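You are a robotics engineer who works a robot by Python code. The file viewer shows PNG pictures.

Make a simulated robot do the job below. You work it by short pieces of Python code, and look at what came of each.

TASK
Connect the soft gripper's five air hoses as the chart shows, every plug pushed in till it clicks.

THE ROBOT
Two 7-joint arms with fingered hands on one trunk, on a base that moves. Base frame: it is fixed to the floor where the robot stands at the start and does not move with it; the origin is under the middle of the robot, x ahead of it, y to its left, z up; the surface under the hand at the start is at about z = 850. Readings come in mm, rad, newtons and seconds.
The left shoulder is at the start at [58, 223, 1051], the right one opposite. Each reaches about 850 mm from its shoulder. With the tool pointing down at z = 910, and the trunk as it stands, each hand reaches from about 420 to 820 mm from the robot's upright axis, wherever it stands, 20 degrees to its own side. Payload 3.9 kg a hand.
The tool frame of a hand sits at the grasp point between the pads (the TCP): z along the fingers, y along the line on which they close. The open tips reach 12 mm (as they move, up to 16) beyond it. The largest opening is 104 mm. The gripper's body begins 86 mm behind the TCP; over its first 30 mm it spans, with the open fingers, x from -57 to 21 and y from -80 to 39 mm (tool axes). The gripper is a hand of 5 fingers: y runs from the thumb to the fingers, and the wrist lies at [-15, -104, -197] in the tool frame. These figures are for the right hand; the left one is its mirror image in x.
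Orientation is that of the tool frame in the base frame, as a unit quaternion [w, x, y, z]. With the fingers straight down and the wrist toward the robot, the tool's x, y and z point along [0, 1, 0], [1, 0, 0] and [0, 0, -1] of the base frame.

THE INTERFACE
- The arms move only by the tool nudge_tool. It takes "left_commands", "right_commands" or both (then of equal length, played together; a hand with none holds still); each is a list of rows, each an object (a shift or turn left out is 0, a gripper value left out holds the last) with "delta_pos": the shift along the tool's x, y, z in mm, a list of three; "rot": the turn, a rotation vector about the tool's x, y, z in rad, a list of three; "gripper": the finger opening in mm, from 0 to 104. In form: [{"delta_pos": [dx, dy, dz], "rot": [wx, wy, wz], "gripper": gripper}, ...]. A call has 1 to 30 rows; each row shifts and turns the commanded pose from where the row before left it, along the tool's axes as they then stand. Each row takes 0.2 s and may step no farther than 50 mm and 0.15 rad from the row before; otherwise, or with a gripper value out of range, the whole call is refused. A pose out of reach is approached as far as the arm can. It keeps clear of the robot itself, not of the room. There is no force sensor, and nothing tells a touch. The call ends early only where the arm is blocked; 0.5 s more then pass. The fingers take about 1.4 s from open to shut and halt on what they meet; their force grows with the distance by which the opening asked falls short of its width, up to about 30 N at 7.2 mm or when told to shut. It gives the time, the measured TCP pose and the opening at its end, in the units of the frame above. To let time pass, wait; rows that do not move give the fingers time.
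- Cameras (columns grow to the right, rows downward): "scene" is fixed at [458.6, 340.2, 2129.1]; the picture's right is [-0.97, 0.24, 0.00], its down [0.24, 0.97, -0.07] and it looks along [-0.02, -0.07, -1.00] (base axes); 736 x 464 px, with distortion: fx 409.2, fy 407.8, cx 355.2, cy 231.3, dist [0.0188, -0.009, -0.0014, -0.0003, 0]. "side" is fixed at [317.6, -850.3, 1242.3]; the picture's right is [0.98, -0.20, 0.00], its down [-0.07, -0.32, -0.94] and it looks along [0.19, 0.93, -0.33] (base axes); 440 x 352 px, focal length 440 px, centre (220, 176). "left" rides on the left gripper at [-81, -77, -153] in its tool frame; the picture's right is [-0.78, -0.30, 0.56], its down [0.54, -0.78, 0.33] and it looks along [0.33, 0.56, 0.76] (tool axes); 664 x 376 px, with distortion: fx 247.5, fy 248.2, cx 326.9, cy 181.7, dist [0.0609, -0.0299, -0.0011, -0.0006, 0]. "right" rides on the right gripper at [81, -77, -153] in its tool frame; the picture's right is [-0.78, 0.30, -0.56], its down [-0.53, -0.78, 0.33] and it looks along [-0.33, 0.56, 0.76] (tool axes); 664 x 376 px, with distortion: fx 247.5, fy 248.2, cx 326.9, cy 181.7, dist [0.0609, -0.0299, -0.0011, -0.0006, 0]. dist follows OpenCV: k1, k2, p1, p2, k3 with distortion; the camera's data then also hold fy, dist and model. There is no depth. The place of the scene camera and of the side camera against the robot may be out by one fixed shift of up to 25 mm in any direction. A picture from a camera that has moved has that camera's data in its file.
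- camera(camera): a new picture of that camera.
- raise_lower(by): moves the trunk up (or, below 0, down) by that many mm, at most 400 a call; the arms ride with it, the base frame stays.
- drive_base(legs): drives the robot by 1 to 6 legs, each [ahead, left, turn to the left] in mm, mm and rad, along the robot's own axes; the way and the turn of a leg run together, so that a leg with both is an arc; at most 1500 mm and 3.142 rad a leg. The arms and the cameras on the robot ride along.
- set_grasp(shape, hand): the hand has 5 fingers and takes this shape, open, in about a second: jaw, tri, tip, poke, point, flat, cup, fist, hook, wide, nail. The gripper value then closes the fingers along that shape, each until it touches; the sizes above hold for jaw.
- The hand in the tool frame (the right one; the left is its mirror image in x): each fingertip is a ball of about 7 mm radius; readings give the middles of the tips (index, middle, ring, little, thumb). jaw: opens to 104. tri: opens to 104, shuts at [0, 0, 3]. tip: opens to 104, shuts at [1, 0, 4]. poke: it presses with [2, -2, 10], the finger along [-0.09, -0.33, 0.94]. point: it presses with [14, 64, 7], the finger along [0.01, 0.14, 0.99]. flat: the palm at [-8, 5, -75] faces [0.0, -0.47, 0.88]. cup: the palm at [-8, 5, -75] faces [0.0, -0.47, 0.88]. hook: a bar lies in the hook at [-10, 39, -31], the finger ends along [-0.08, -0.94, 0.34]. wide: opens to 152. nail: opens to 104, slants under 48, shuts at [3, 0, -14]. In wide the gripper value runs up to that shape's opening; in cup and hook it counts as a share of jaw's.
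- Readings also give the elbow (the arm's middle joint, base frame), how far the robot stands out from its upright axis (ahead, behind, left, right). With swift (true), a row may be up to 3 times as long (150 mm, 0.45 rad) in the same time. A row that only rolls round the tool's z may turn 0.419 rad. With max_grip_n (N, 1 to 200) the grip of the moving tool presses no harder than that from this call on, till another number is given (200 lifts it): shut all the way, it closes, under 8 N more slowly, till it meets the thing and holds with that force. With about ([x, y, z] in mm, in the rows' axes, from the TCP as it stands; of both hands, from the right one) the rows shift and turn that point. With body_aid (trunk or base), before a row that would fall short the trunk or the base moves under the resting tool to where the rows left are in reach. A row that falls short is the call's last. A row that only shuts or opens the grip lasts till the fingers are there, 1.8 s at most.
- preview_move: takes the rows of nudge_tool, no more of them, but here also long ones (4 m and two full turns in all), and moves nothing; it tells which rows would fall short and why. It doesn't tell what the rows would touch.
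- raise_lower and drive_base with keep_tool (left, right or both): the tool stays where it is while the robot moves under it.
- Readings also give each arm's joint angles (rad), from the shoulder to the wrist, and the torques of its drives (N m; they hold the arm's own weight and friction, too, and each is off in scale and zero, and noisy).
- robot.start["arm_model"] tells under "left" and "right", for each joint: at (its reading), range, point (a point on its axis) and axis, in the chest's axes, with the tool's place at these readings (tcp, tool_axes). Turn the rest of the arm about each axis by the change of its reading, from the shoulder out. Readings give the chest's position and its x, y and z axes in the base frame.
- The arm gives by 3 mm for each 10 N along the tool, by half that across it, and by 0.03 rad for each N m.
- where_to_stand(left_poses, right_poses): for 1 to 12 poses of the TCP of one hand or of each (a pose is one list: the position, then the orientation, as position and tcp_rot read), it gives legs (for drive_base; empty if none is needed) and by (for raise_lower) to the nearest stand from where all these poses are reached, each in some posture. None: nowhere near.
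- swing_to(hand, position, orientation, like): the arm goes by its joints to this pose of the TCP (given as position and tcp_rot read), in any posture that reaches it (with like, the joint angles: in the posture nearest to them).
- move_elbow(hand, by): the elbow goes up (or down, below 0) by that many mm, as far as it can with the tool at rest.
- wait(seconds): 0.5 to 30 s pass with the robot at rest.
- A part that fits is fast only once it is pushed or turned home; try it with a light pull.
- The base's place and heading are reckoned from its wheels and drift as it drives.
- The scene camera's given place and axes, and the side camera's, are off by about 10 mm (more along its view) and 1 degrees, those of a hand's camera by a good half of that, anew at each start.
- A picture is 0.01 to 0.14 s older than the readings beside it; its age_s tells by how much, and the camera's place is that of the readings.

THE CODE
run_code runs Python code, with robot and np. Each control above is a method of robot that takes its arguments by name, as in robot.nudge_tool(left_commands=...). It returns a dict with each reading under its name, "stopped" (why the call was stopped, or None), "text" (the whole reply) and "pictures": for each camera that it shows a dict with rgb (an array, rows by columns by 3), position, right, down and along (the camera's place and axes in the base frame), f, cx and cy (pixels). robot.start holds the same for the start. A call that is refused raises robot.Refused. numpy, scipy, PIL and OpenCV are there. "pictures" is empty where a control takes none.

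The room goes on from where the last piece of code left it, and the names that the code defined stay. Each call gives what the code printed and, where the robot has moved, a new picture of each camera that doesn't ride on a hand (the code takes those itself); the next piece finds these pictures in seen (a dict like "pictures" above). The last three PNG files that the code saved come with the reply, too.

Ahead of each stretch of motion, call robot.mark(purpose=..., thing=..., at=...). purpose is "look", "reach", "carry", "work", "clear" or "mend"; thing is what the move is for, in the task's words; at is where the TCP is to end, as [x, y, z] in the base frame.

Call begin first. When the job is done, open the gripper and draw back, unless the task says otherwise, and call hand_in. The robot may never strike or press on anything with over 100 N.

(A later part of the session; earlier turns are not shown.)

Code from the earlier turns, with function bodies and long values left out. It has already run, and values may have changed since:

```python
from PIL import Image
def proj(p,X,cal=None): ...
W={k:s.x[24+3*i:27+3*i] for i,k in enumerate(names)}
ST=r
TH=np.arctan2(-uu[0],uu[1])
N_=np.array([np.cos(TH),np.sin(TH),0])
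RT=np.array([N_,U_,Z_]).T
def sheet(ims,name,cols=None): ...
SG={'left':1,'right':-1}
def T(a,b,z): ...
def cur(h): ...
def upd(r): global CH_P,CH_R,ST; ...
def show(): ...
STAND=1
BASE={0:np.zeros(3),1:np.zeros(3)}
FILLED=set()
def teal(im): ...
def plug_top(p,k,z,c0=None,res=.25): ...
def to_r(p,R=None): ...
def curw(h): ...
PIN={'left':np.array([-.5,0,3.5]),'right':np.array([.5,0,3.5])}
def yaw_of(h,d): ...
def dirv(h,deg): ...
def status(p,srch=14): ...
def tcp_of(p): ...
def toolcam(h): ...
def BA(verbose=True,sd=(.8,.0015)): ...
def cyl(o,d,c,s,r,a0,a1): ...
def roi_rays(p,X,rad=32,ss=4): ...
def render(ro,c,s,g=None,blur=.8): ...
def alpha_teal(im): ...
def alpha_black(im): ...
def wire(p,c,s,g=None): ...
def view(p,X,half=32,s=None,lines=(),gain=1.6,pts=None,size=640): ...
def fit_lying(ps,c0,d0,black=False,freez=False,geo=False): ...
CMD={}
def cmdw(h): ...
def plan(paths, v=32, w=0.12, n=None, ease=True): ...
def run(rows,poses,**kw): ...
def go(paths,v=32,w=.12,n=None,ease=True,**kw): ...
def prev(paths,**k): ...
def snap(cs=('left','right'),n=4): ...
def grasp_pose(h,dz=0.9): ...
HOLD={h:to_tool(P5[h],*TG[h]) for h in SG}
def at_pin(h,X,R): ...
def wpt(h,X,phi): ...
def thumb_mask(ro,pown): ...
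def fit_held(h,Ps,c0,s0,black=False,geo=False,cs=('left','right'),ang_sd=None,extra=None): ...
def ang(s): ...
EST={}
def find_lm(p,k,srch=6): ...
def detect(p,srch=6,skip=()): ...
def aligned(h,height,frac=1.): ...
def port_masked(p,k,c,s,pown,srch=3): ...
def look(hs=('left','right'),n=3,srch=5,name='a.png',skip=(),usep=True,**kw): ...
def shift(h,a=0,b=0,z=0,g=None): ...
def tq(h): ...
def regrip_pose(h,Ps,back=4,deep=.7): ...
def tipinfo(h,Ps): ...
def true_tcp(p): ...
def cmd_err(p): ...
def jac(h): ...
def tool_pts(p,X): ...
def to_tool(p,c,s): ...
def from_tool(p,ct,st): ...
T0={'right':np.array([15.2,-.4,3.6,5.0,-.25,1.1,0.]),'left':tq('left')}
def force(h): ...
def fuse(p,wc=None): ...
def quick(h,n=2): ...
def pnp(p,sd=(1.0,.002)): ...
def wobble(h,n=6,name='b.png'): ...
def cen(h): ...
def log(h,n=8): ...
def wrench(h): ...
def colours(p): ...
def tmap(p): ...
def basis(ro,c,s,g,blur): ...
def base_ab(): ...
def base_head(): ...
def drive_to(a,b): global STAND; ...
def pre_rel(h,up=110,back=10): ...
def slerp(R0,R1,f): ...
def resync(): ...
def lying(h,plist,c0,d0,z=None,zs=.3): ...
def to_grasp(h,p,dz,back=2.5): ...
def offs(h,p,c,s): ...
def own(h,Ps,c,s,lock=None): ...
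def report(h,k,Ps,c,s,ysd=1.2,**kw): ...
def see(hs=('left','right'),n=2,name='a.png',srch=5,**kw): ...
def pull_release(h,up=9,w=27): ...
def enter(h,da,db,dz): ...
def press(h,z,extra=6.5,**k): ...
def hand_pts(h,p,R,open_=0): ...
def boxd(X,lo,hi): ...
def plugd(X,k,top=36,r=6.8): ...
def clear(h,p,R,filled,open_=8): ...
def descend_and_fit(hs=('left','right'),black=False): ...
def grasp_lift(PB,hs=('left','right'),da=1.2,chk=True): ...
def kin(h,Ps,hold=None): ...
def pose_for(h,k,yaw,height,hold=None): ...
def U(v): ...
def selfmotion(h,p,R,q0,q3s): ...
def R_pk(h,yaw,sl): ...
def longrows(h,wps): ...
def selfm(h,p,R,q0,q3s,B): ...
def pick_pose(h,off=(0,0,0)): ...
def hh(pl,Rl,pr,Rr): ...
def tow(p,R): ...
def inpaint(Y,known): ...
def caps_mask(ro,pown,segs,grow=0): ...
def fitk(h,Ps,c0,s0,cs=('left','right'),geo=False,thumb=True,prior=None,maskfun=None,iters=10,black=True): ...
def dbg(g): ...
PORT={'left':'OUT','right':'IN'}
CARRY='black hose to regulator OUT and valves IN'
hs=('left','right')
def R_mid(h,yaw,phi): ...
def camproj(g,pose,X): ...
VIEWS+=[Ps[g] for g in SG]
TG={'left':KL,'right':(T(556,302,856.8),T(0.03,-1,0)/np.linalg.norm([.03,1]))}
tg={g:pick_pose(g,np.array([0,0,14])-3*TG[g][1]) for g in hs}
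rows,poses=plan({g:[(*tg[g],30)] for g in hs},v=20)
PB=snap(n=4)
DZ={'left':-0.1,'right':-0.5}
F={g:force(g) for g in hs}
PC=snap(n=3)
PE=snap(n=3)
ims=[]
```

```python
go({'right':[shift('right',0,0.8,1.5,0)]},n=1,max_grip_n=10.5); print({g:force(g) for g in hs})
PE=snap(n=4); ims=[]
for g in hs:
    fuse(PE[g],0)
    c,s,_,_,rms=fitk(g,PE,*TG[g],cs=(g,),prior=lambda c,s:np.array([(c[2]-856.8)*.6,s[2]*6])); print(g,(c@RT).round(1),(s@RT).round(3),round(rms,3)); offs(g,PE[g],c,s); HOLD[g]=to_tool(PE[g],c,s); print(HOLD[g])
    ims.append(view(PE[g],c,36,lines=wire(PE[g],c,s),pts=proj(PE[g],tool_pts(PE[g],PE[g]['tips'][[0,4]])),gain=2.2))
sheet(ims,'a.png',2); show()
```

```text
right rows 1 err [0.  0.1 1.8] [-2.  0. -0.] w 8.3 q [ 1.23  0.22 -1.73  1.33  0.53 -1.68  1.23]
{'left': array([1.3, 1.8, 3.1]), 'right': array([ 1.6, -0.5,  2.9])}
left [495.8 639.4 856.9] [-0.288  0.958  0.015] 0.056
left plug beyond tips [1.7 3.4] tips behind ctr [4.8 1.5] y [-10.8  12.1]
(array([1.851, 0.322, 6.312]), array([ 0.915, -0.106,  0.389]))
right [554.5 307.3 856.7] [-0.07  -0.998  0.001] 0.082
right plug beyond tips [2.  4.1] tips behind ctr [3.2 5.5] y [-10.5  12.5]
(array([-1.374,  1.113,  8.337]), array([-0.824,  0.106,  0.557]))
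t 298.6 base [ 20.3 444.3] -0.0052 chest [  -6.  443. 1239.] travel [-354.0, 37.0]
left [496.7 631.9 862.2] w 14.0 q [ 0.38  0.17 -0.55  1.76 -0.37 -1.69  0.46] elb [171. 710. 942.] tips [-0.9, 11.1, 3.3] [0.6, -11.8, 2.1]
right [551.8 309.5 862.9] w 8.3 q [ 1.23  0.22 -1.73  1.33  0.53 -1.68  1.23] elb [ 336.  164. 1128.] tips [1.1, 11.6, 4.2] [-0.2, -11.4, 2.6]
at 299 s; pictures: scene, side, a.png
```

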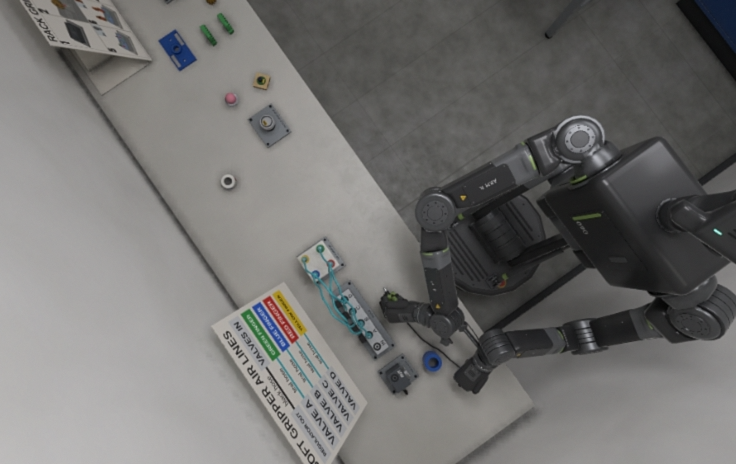

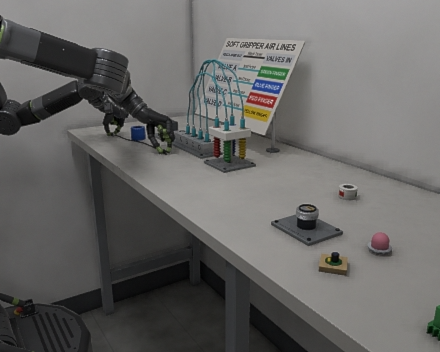

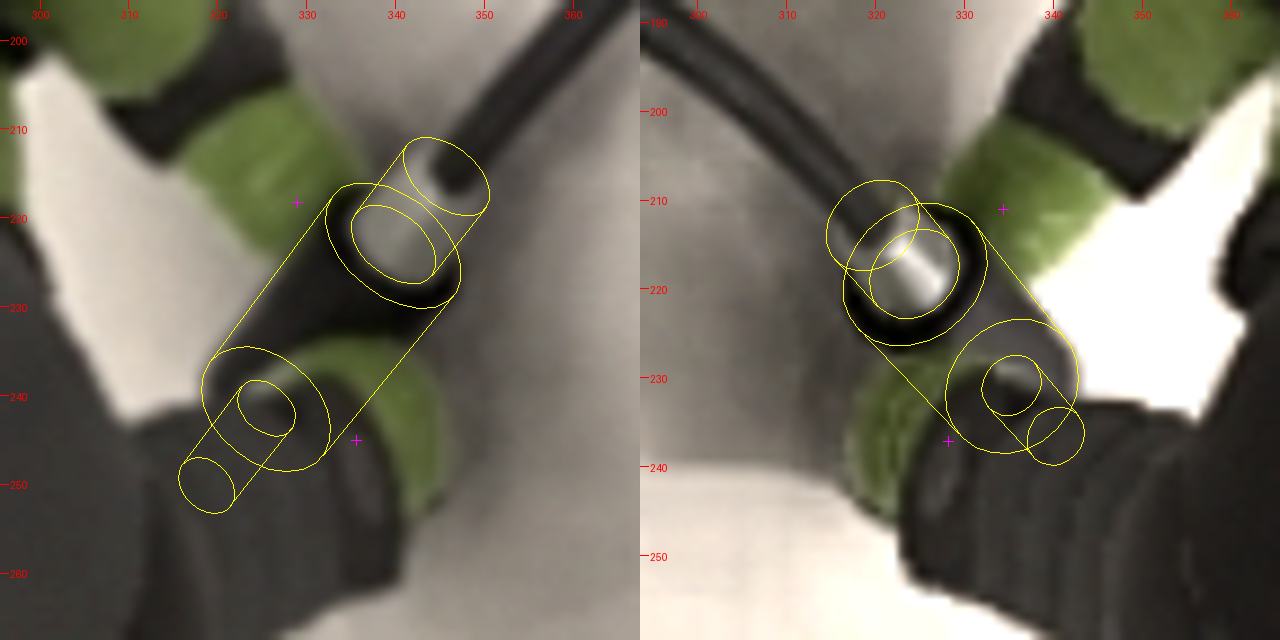

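```python
X0={g:cmdw(g)[0]+cmdw(g)[1]@PIN[g] for g in SG}; M0=(X0['left']+X0['right'])/2; u0=X0['left']-X0['right']; u0[2]=0; span0=np.linalg.norm(u0); u0/=span0
zc={g:X0[g][2]-tool_pts(PE[g],PIN[g])[0][2] for g in SG}; print(span0,zc,(M0@RT).round(1))
yaw0={g:np.degrees(np.arctan2(*(cmdw(g)[1][:,1])[[1,0]])-TH) for g in SG}; print(yaw0)
def wp2(g,X,yaw,phi): return at_pin(g,X,R_mid(g,TH+np.radians(yaw),phi))
paths={g:[] for g in SG}
for phi,dsp,hz,da,yr in [(12,1.5,16,-6,-8),(24,12,21,-14,-5),(37,31,28,-16,-2)]:
    for g in SG:
        X=M0+SG[g]*u0*(span0-dsp)/2+da*N_; X[2]=850+hz
        paths[g].append(wp2(g,X,yaw0['left'] if g=='left' else yr,phi))
rows,poses=plan(paths,w=.1); print(len(rows['left']),[hh(*poses['left'][i],*poses['right'][i])[0] for i in range(len(poses['left']))]); prev(paths,w=.1)
robot.mark(purpose='carry',thing=CARRY,at=list(W['OUT']+[0,0,50]))
run(rows,poses)
PE=snap(n=4); ims=[]; H0=dict(HOLD)
for g in hs:
    fuse(PE[g],0); ims.append(own(g,PE,*from_tool(PE[g],*HOLD[g])))
sheet(ims,'a.png',2); show(); print(ST['stands out'])
sheet([Image.fromarray(np.clip(PE[g]['rgb']*1.35,0,255).astype(np.uint8)) for g in SG],'b.png',2)
```

```text
327.09957736990225 {'left': np.float64(-0.1420798252648865), 'right': np.float64(-1.7140777014930109)} [525.  472.9 858.2]
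{'left': np.float64(10.700842898767059), 'right': np.float64(-10.114203686798156)}
9 [25, 26, 34, 46, 61, 79, 99, 115, 122]
{'left': 9, 'right': 9} every row is in reach
left 
left rows 9 err [-1.8 -0.2 -1.9] [ 7. -4. -1.] w 12.8 q [ 0.19  0.24 -0.21  2.    0.17 -1.44  0.56]
right rows 9 err [-0.1 -0.5 -0.4] [7. 3. 6.] w 5.4 q [ 1.15  0.64 -1.52  1.75  0.57 -1.18  1.35]
left plug beyond tips [3.5 4.5] tips behind ctr [6. 1.] y [-11.5  12.8]
   hold [2.1 0.8 8.4] [ 0.916 -0.121  0.383] rms 0.066
right plug beyond tips [3.  3.8] tips behind ctr [2.7 6.2] y [-11.9  12.3]
   hold [-1.1  0.4  9.2] [-0.82   0.039  0.571] rms 0.061
t 300.8 base [ 20.3 444.3] -0.0052 chest [  -5.  443. 1241.] travel [-354.0, 37.0]
left [481.3 616.3 879.4] w 12.8 q [ 0.19  0.24 -0.21  2.    0.17 -1.44  0.56] elb [114. 739. 932.] tips [-0.8, 12.3, 3.3] [1.5, -12.0, 3.2]
right [532.8 322.2 881.1] w 5.4 q [ 1.15  0.64 -1.52  1.75  0.57 -1.18  1.35] elb [ 282.   39. 1129.] tips [-0.2, 12.3, 5.0] [1.4, -11.9, 2.8]
[555.0, 331.0, 359.0, 469.0]
at 301 s; pictures: scene, side, a.png, b.png
```

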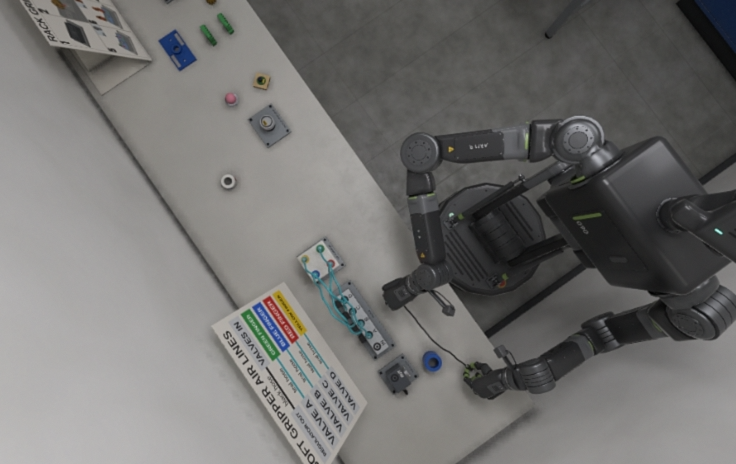

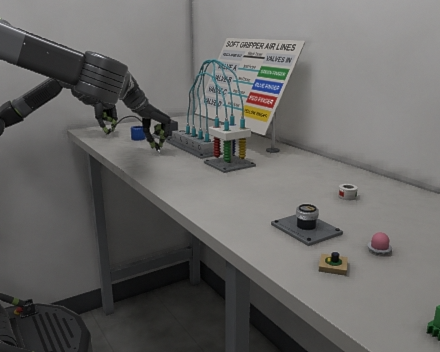

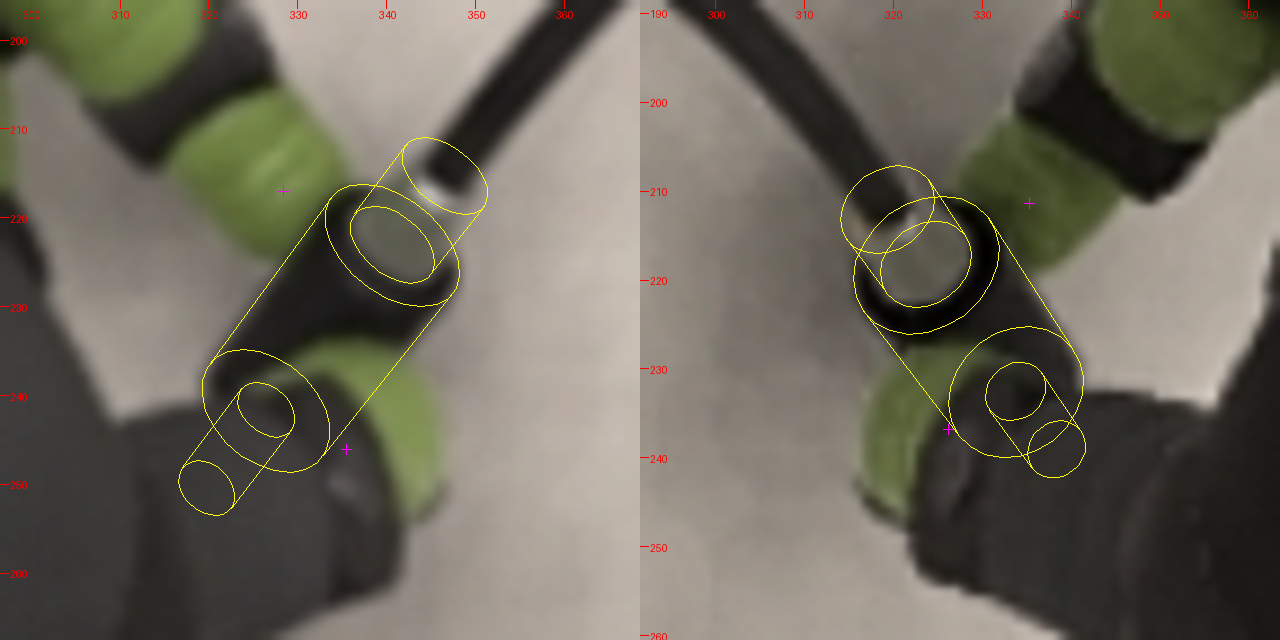

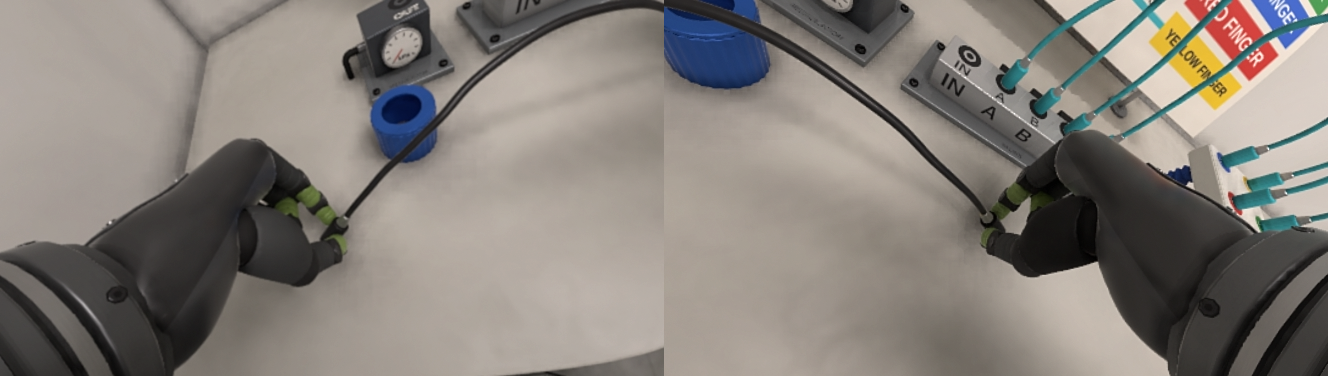

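```python
HOLD.update(H0); HOLD['right']=(H0['right'][0],U([-0.82,0.04,0.571]))
upd(robot.move_elbow(hand='left',by=-8)); print('tucked',ST['stands out'],(np.array(ST['left_elbow'])@RT).round(0))
YW={'left':TH+np.radians(17),'right':TH-np.radians(12)}
paths={'left':[wp2('left',T(497,596,912),11,50),wp2('left',T(538,566,950),12,64),wp2('left',T(612,528,982),17,90)],
       'right':[wp2('right',T(538,324,910),-2,50),wp2('right',T(547,332,946),-4,64),wp2('right',T(560,385,978),-12,90)]}
for i in range(3): print(np.linalg.norm(paths['left'][i][0]-paths['right'][i][0]).round(0),[clear(g,*paths[g][i],FILLED,0) for g in SG])
rows,poses=plan(paths,v=24,w=.1); print(len(rows['left']),[int(np.linalg.norm(poses['left'][i][0]-poses['right'][i][0])) for i in range(len(poses['left']))]); prev(paths,v=24,w=.1)
if ST['stands out'][2]<345:
    run(rows,poses); show(); print(ST['stands out'])
    Ps=snap(n=4)
    for g in SG: fuse(Ps[g]); status(Ps[g])
    sheet([Image.fromarray(np.clip(Ps[g]['rgb']*1.35,0,255).astype(np.uint8)).resize((1328,752)) for g in SG],'b.png',1)
```

```text
tucked [555.0, 331.0, 342.0, 469.0] [110. 725. 926.]
278.0 [{}, {}]
239.0 [{}, {}]
158.0 [{}, {}]
12 [294, 287, 278, 265, 250, 236, 222, 207, 191, 175, 163, 158]
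{'left': 12, 'right': 12} every row is in reach
left 
left rows 12 err [-1.3  0.2 -0.2] [ 5.  1. -5.] w 9.2 q [ 0.4   0.23 -0.2   1.63  0.8  -0.81  0.83]
right rows 12 err [-1.1 -1.2  0.2] [ 1. -2. -0.] w 5.3 q [ 0.85  0.78 -1.13  1.83  0.53 -0.57  1.79]
t 305.4 base [ 20.3 444.3] -0.0052 chest [  -5.  442. 1239.] travel [-354.0, 37.0]
left [609.4 526.9 982.8] w 9.2 q [ 0.4   0.23 -0.2   1.63  0.8  -0.81  0.83] elb [176. 733. 952.] tips [-1.5, 11.1, 3.4] [2.2, -12.6, 3.2]
right [556.4 376.6 979.7] w 5.3 q [ 0.85  0.78 -1.13  1.83  0.53 -0.57  1.79] elb [ 221.    2. 1081.] tips [1.4, 12.4, 5.1] [-0.4, -11.9, 3.3]
[619.0, 331.0, 357.0, 518.0]
left IN:0.93,0.43,[ 0.8 -0.8]; g4:0.92,0.18,[1.2 7.3]; v3:0.96,0.42,[ 0.9 -1.3]; r1:0.72,0.42,[ 0.9 -0.9]
right g2:0.92,0.61,[ 0.4 -0.2]; g3:0.85,0.58,[ 0.7 -0.3]; r1:0.96,0.52,[1.6 0.8]; r2:0.87,0.45,[2.2 0.4]; r3:0.88,0.41,[2.  1.3]
at 306 s; pictures: scene, side, b.png
```

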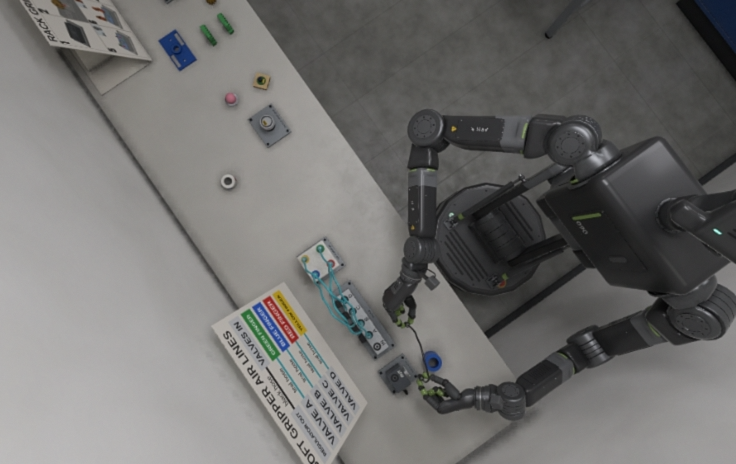

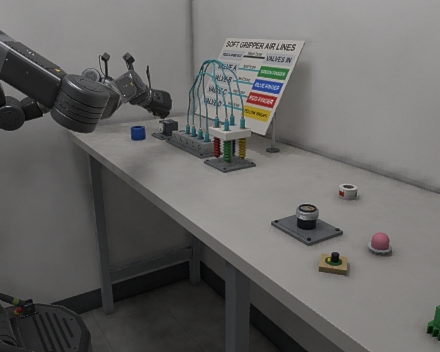

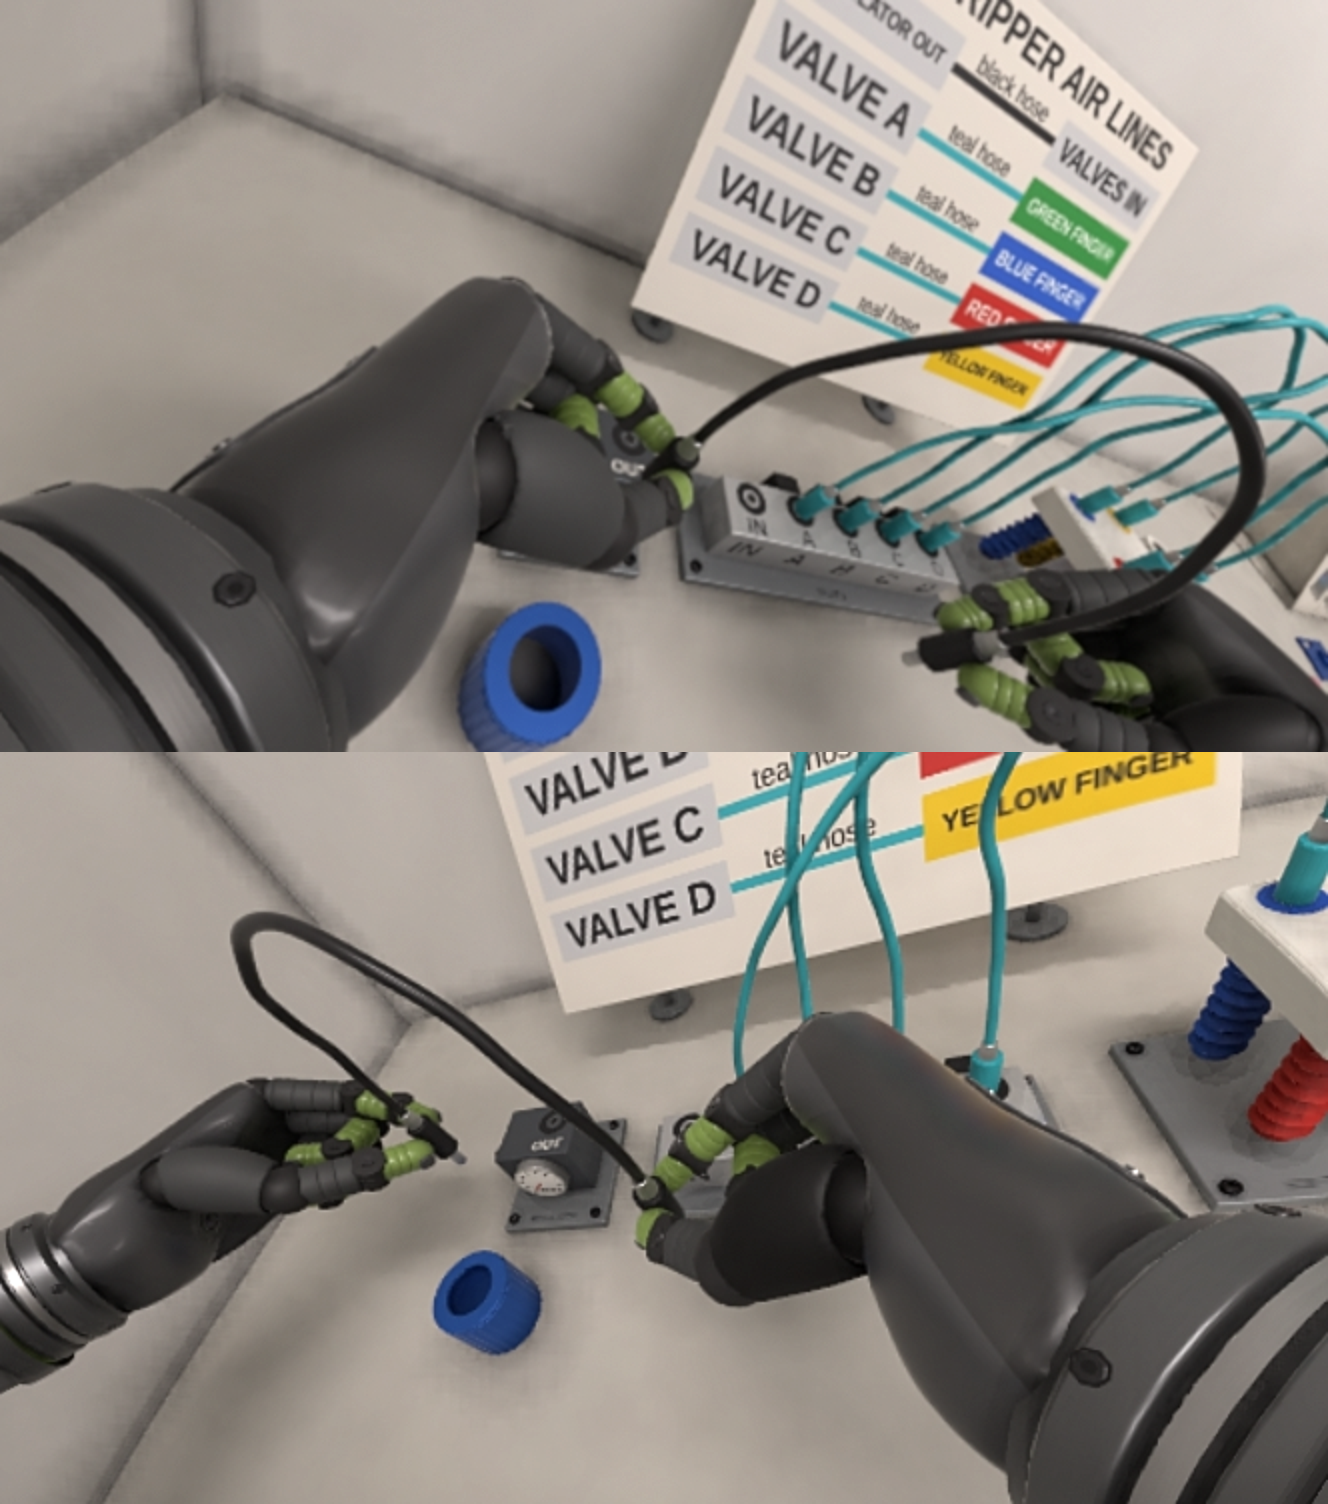

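```python
BASE[STAND+1]=BASE[STAND].copy(); STAND+=1
for g in SG:
    Ps[g]['stand']=STAND; detect(Ps[g],4); Ps[g]['obs'].pop('g4',None); print(g,list(Ps[g]['obs']))
for g in SG:
    P=PE[g]; P['stand']=STAND; detect(P,4); print('PE',g,list(P['obs']))
VIEWS+=[Ps[g] for g in SG]+[PE[g] for g in SG if PE[g]['obs']]; BA()
ims=[]
for g in SG: ims+=report(g,PORT[g],Ps,*from_tool(Ps[g],*HOLD[g]))
sheet(ims,'a.png',2)
```

```text
left ['IN', 'v3']
right ['g2', 'r1', 'r2', 'r3']
PE left ['r1', 'r3']
PE right ['IN', 'v3', 'r1']
left [-0.68 -2.5  -6.13] [ 4.9 -9.9  4.4] +- [0.42 0.61 0.66]
right [-2.99  1.55 -5.79] [ -4.9 -12.1  -2.4] +- [0.46 0.64 0.71]
base {7: [2.9639, 1.8819, 0.0098], 8: [3.8385, 1.1926, 0.0096], 9: [4.3313, 0.3177, 0.0123]}
{'IN': [668.7, 408.8, 889.9], 'D': [669.0, 241.0, 889.9], 'G': [637.1, 79.0, 960.0], 'Bl': [689.0, 131.1, 960.0], 'OUT': [677.7, 507.8, 905.6], 'v1': [631.1, 210.9, 858.7]} sz 0.45
rms [0.2, 0.2, 0.3, 0.2, 0.4, 0.2, 0.2, 0.1]
left OUT tip-port [-65.   17.3  47. ] ctr [-66.1  17.4  71.9] tilt [ 2.6 -0.3] hold [1.6 0.4 8.9] [0.903 0.04  0.427] rms 0.081
left plug beyond tips [3.6 5.4] tips behind ctr [4.7 2.4] y [-10.7  13. ]
right IN tip-port [-106.2  -20.3   59.2] ctr [-108.3  -20.5   84.1] tilt [4.8 0.6] hold [-0.7  0.2  8.6] [-0.811  0.079  0.579] rms 0.069
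right plug beyond tips [1.6 4.1] tips behind ctr [2.8 4.3] y [-12.2  12.1]
at 306 s; pictures: a.png
```

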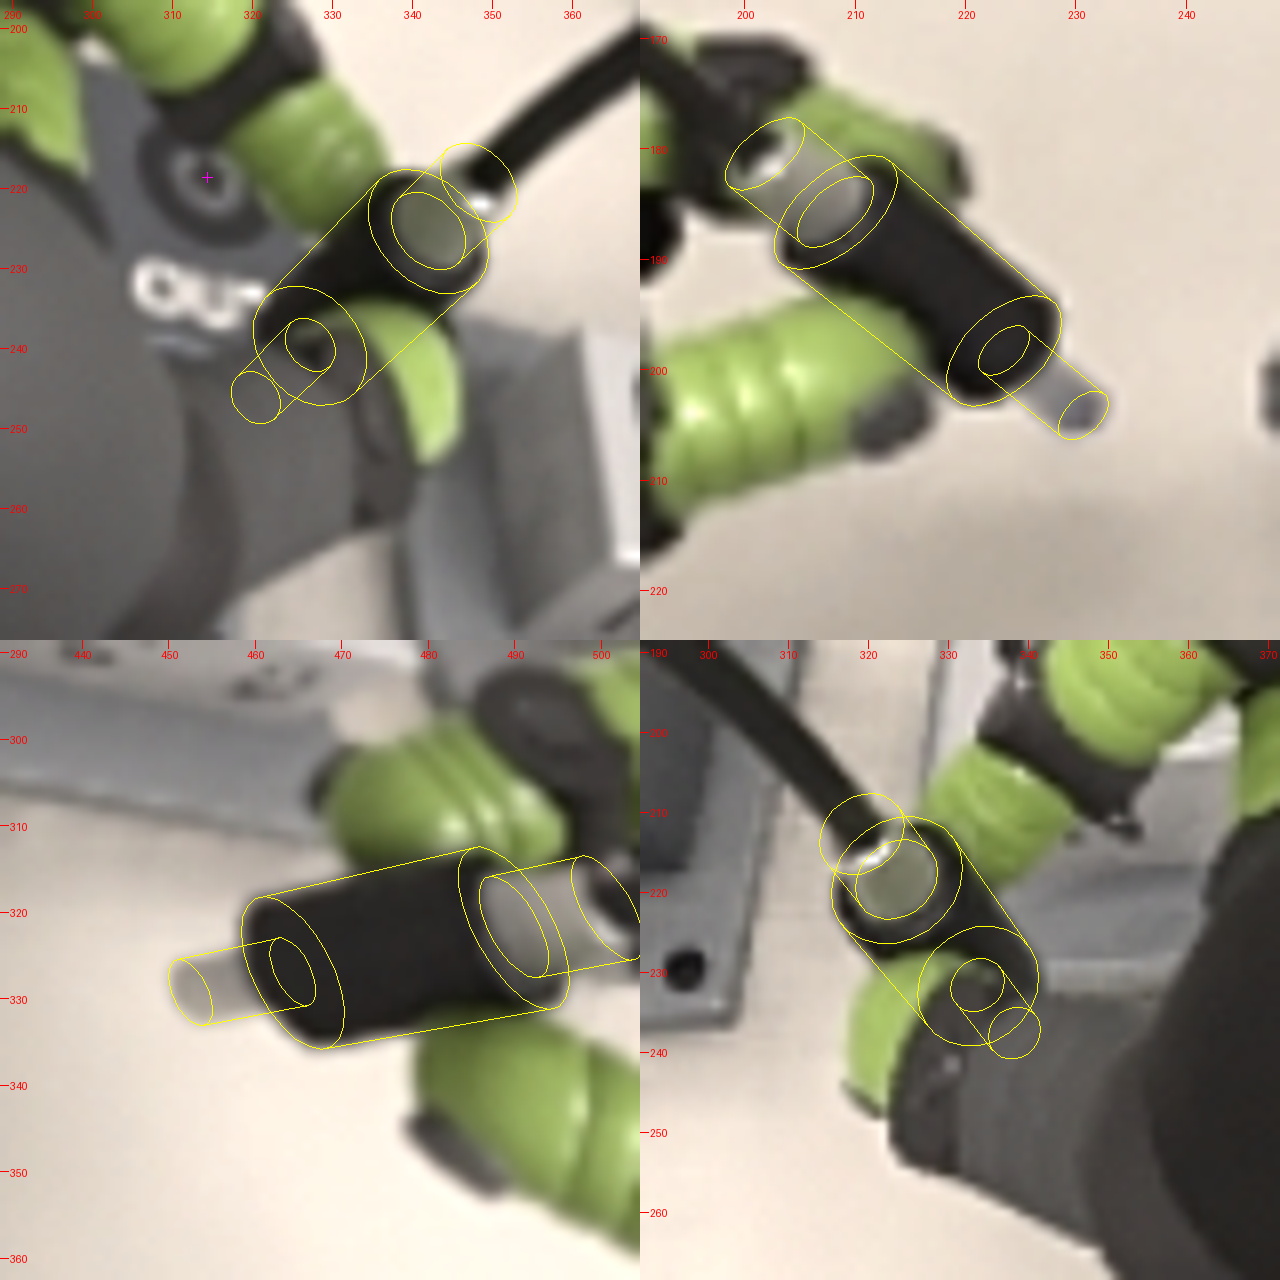

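```python
HL0=HOLD['left']; HR0=HOLD['right']
for P in VIEWS:
    if 'OUT' in P['obs']: print(P['name'],P.get('stand'),(P['obs']['OUT']-proj(P,W['OUT'])).round(2),end='; ')
ims=[view(Ps[g],W['OUT'],14,gain=3.2,pts=[proj(Ps[g],W['OUT'])]) for g in SG]
sheet(ims,'a.png',2); print([proj(Ps[g],W['OUT']) for g in SG])
```

```text
scene 0 [0.08 0.01]; left 1 [-0.05  0.06]; right 1 [0.08 0.03]; left 3 [ 0.   -0.01]; left 5 [ 0.   -0.01]; [array([314.397, 218.736]), array([276.586, 184.15 ])]
at 306 s; pictures: a.png
```

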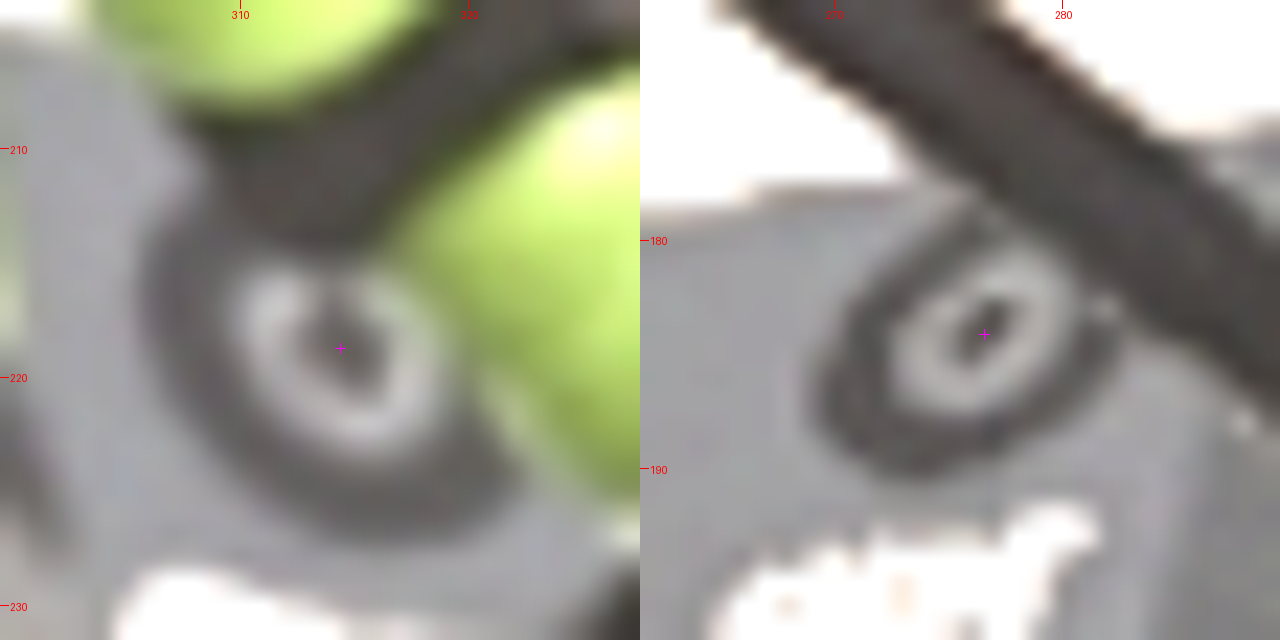

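```python
h='left'; pT,RTg=aligned(h,8); p0,R0=cmdw(h); pR0,RR0=cmdw('right')
pR1=wp2('right',T(596,385,950),-12,90)
print(clear(h,pT+[0,0,-20],RTg,FILLED,4),clear('right',*pR1,FILLED,0))
paths={h:[(pT+T(-24,6,22),slerp(R0,RTg,.7)),(pT,RTg)],'right':[(pR0*.4+pR1[0]*.6+[0,0,4],RR0),pR1]}
robot.mark(purpose='carry',thing='black plug to regulator OUT',at=list(pT))
go(paths,v=18); print(ST['stands out'])
Ps=see((h,),n=4,srch=4); 
ims=[Image.open('a.png')]; 
print('kin:'); E=EST[h]; kin(h,Ps,HL0); EST[h]=E
```

```text
{'reg': (8, 'idx1')} {}
left rows 7 err [-0.   1.8  0.3] [ 2. -6. -4.] w 10.9 q [ 0.61  0.23 -0.38  1.23  0.95 -0.62  0.74]
right rows 7 err [-1.6  0.1 -0.6] [ 1. -2.  2.] w 5.4 q [ 0.88  0.71 -1.18  1.63  0.59 -0.45  1.71]
[687.0, 330.0, 359.0, 499.0]
{'left': ['IN', 'v3', 'v4', 'r1', 'r3'], 'right': ['r1', 'r3']}
left OUT tip-port [-1.5 -0.9  9.1] ctr [ 0.8  0.  34. ] tilt [-5.3 -2.1] hold [0.6 0.3 9. ] [ 0.901 -0.066  0.429] rms 0.076
left plug beyond tips [4.1 5. ] tips behind ctr [5.  2.9] y [-10.8  12. ]
kin:
left OUT kin tip-port [0.9 0.5 8.2] ctr [ 0.7  0.6 33.2] tilt [ 0.4 -0.2]
at 308 s; pictures: scene, side, a.png
```

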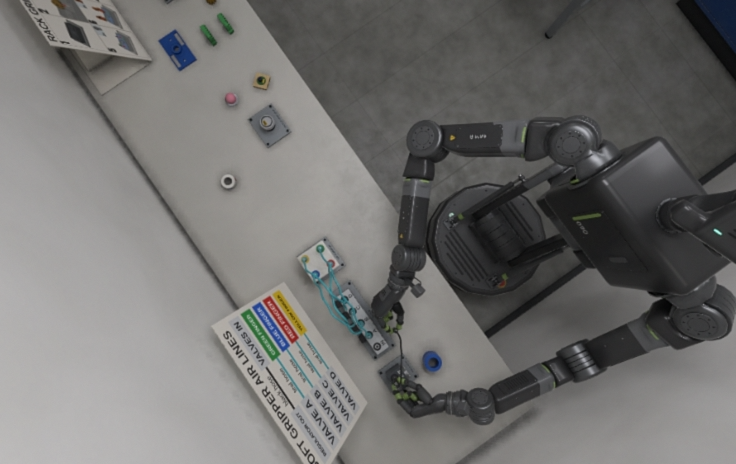

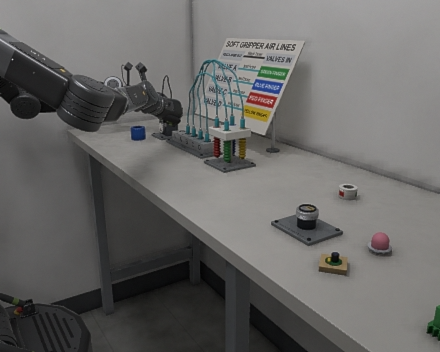

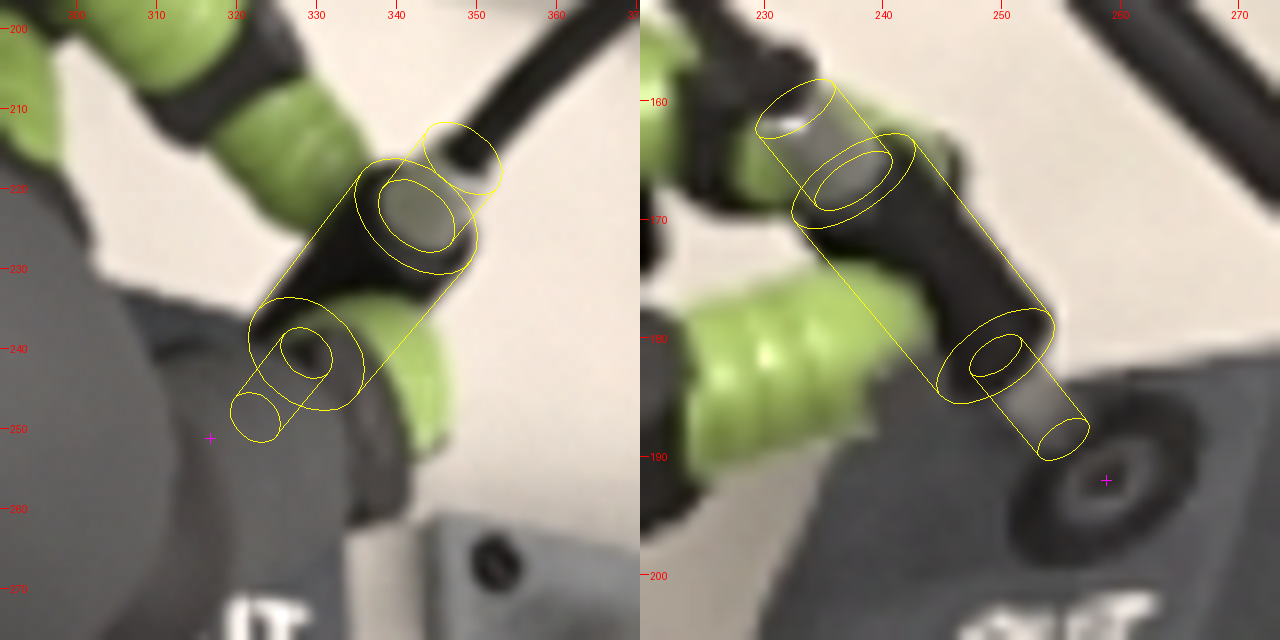

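```python
robot.mark(purpose='work',thing='black plug into regulator OUT',at=list(W['OUT']+[0,0,17]))
p,R=aligned(h,3,.9); print(clear(h,p+[0,0,-15],R,FILLED,2))
go({h:[(p,R)]},n=3); print(ST['stands out'])
Ps=see((h,),n=4,srch=4); T0[h]=tq(h)
```

```text
{'reg': (6, 'th1')}
left rows 3 err [-1.2  2.3 -0. ] [ 7. -1. -3.] w 9.4 q [ 0.59  0.23 -0.39  1.23  0.97 -0.54  0.65]
[684.0, 330.0, 361.0, 499.0]
{'left': ['IN', 'v3', 'v4', 'r1', 'r3'], 'right': ['r1', 'r3']}
left OUT tip-port [1.1 0.6 2. ] ctr [-0.1  0.5 26.9] tilt [2.8 0.3] hold [1.3 0.5 9.5] [ 0.898 -0.003  0.441] rms 0.076
left plug beyond tips [4.3 5.1] tips behind ctr [5.2 4.6] y [-10.6  12.2]
at 309 s; pictures: scene, side, a.png
```

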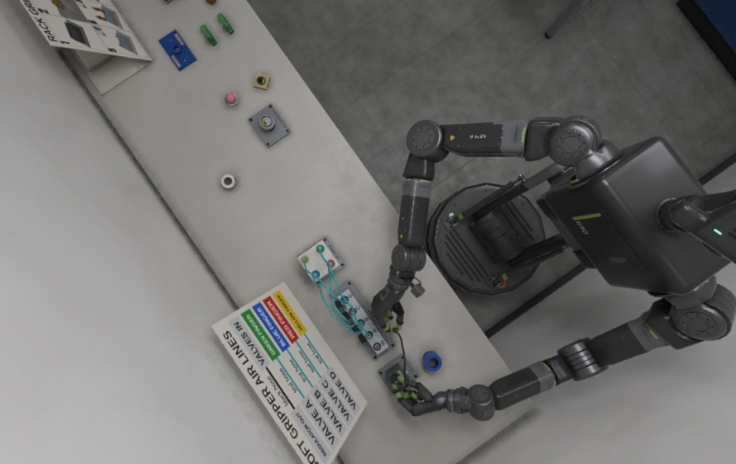

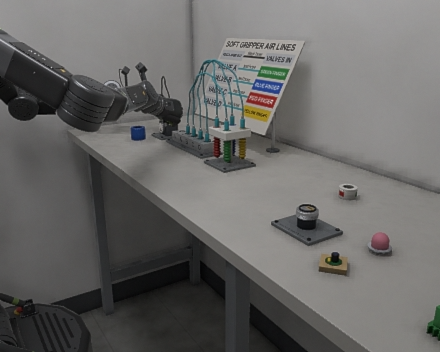

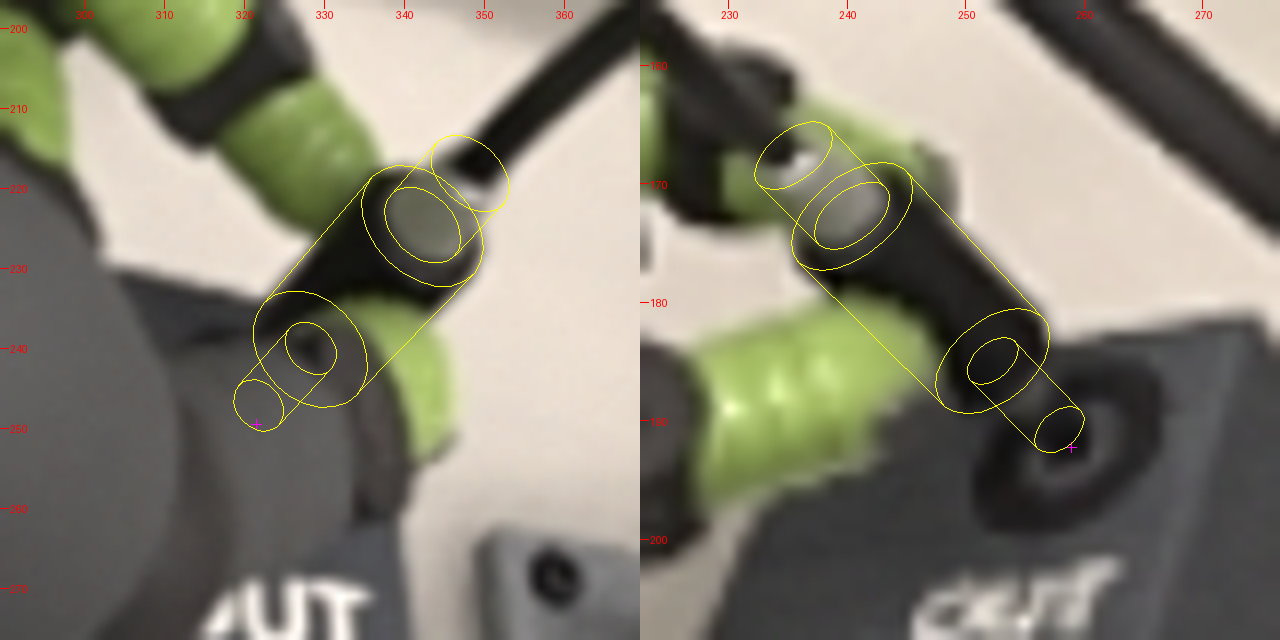

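```python
Ps=see((h,),n=3,srch=4); c,s=EST[h]; e=(c+25*s-W['OUT'])@RT
if np.hypot(*e[:2])<2.2:
    go({h:[shift(h,-e[0],-e[1],-.5),shift(h,-e[0]+.2,-e[1],-(e[2]+4.2))]},n=3); print('F',force(h))
    Ps=see((h,),n=3,srch=4)
```

```text
{'left': ['IN', 'v3', 'v4', 'r1', 'r3'], 'right': ['r1', 'r3']}
left OUT tip-port [1.1 0.6 1.9] ctr [-0.1  0.5 26.9] tilt [2.8 0.3] hold [1.3 0.5 9.5] [ 0.897 -0.002  0.441] rms 0.077
left plug beyond tips [4.3 5.1] tips behind ctr [5.2 4.6] y [-10.6  12.2]
left rows 3 err [-0.8  0.5  0.9] [ 2. -2. -3.] w 9.5 q [ 0.58  0.23 -0.4   1.22  0.99 -0.52  0.63]
F [-2.8  1.9  3.7]
{'left': ['IN', 'v3', 'v4', 'r1', 'r3'], 'right': ['r1', 'r3']}
left OUT tip-port [-0.5 -0.2 -2.6] ctr [-0.7 -0.7 22.4] tilt [0.3 1.2] hold [0.2 0.8 9.2] [ 0.909 -0.037  0.414] rms 0.079
left plug beyond tips [4.6 5.4] tips behind ctr [4.3 2.9] y [-10.3  12.5]
at 311 s; pictures: scene, side, a.png
```

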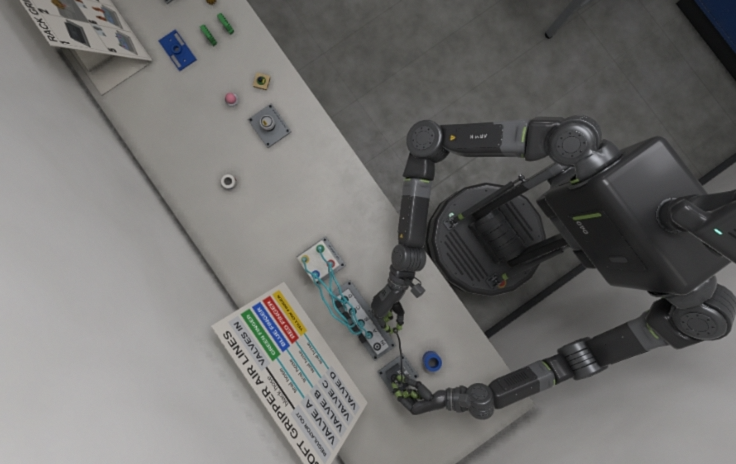

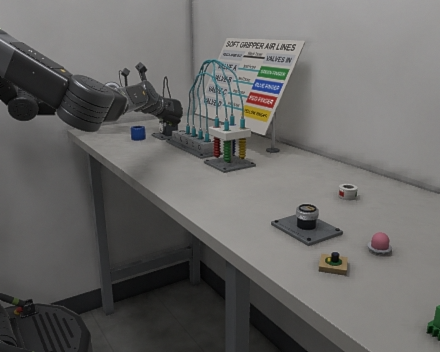

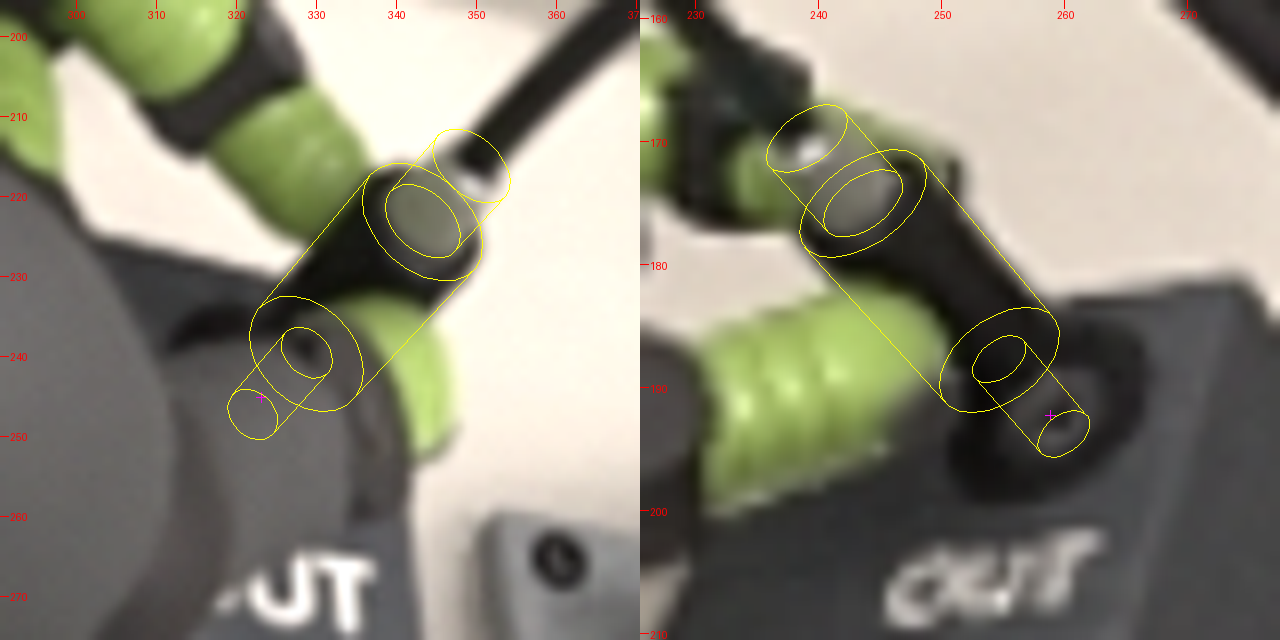

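```python
go({h:[shift(h,0.3,0.1,-5.5)]},n=3); print('F',force(h))
Ps=see((h,),n=3,srch=4)
```

```text
left rows 3 err [0.2 1.3 2.3] [ 3. -2. -4.] w 8.2 q [ 0.58  0.23 -0.4   1.2   1.01 -0.51  0.61]
F [-2.9  2.3  5.4]
{'left': ['IN', 'v3', 'v4', 'r1', 'r3'], 'right': ['r1', 'r2', 'r3']}
left OUT tip-port [-0.4 -0.4 -5.8] ctr [-0.1 -0.5 19.1] tilt [-0.6  0.3] hold [-0.7  0.5  9.1] [ 0.905 -0.06   0.422] rms 0.08
left plug beyond tips [3.8 5.4] tips behind ctr [2.8 2.4] y [-9.6 12.5]
at 311 s; pictures: scene, side, a.png
```

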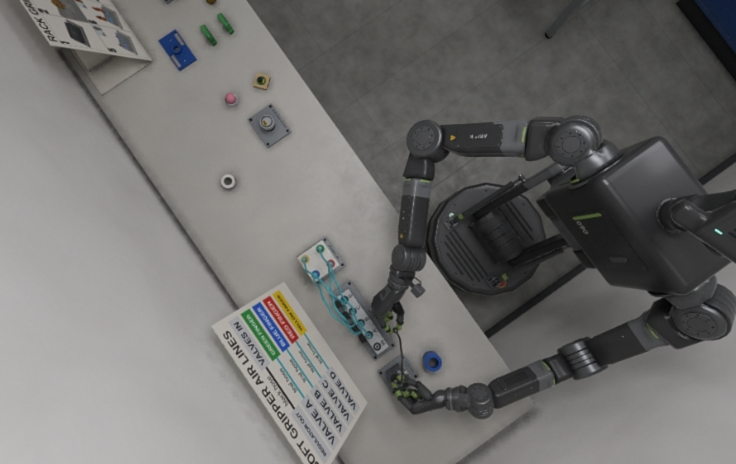

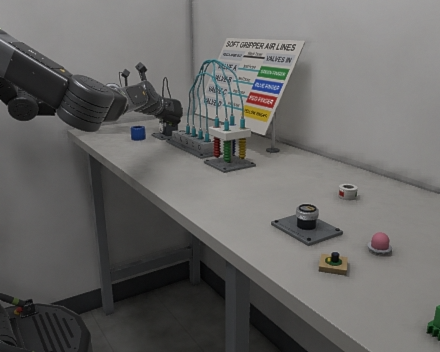

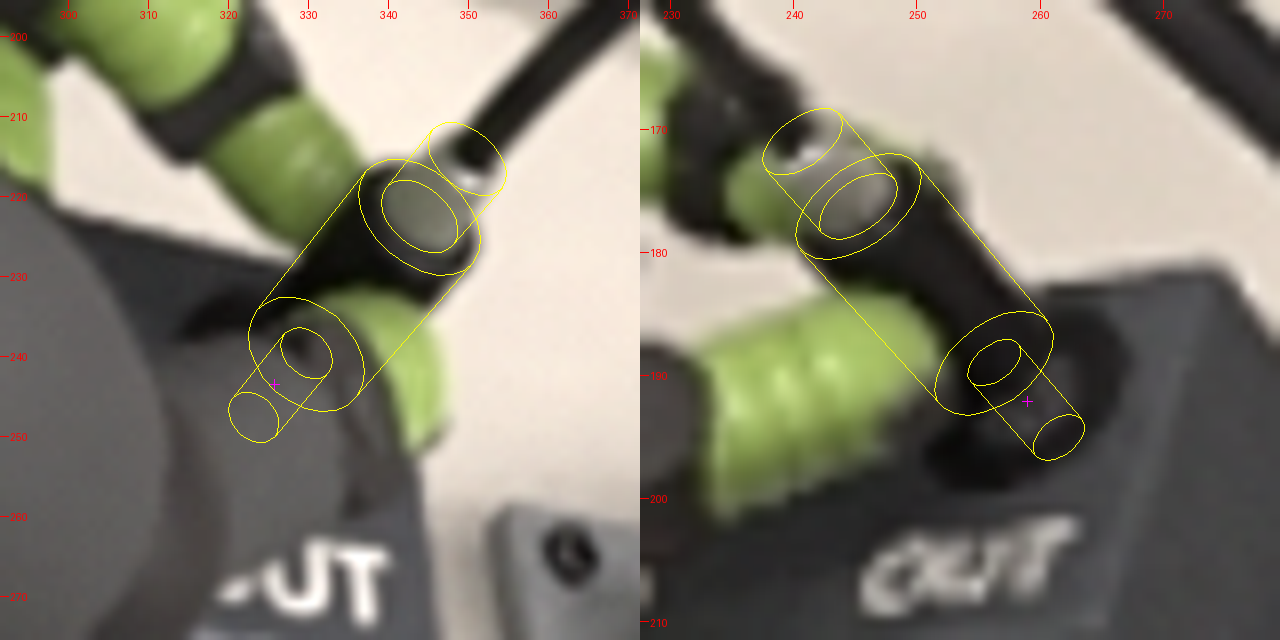

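```python
robot.mark(purpose='work',thing='black plug in regulator OUT: deeper pinch for the press',at=list(W['OUT']+[0,0,23]))
p,R=regrip_pose(h,Ps,back=4.5,deep=.5); p=p+[0,0,2.2]
go({h:[shift(h,0,0,1.5,25)]},n=1)
go({h:[(p,R,25)]},n=2); T0[h]=tq(h)
P1=Ps; Ps=snap(n=3)
for g in SG: fuse(Ps[g]); detect(Ps[g],4); pnp(Ps[g])
ims=report(h,'OUT',Ps,*EST[h],ysd=100); sheet(ims,'a.png',2)
```

```text
left regrip shift [ 2.3 -5.2  2.3]
left rows 1 err [ 0.3  1.3 -0.9] [ 4.  3. -6.] w 10.8 q [ 0.59  0.23 -0.4   1.19  1.01 -0.52  0.61]
left rows 2 err [-1.2  1.8 -1.4] [ 5.  2. -5.] w 24.3 q [ 0.59  0.22 -0.4   1.2   0.98 -0.52  0.63]
left OUT tip-port [-0.4 -0.6 -6. ] ctr [ 0.1 -0.9 19. ] tilt [-1.2  0.8] hold [3.9 0.8 5.3] [ 0.908 -0.065  0.415] rms 0.067
left plug beyond tips [-0.8  0.6] tips behind ctr [5.1 3.4] y [-19.   21.2]
at 313 s; pictures: scene, side, a.png
```

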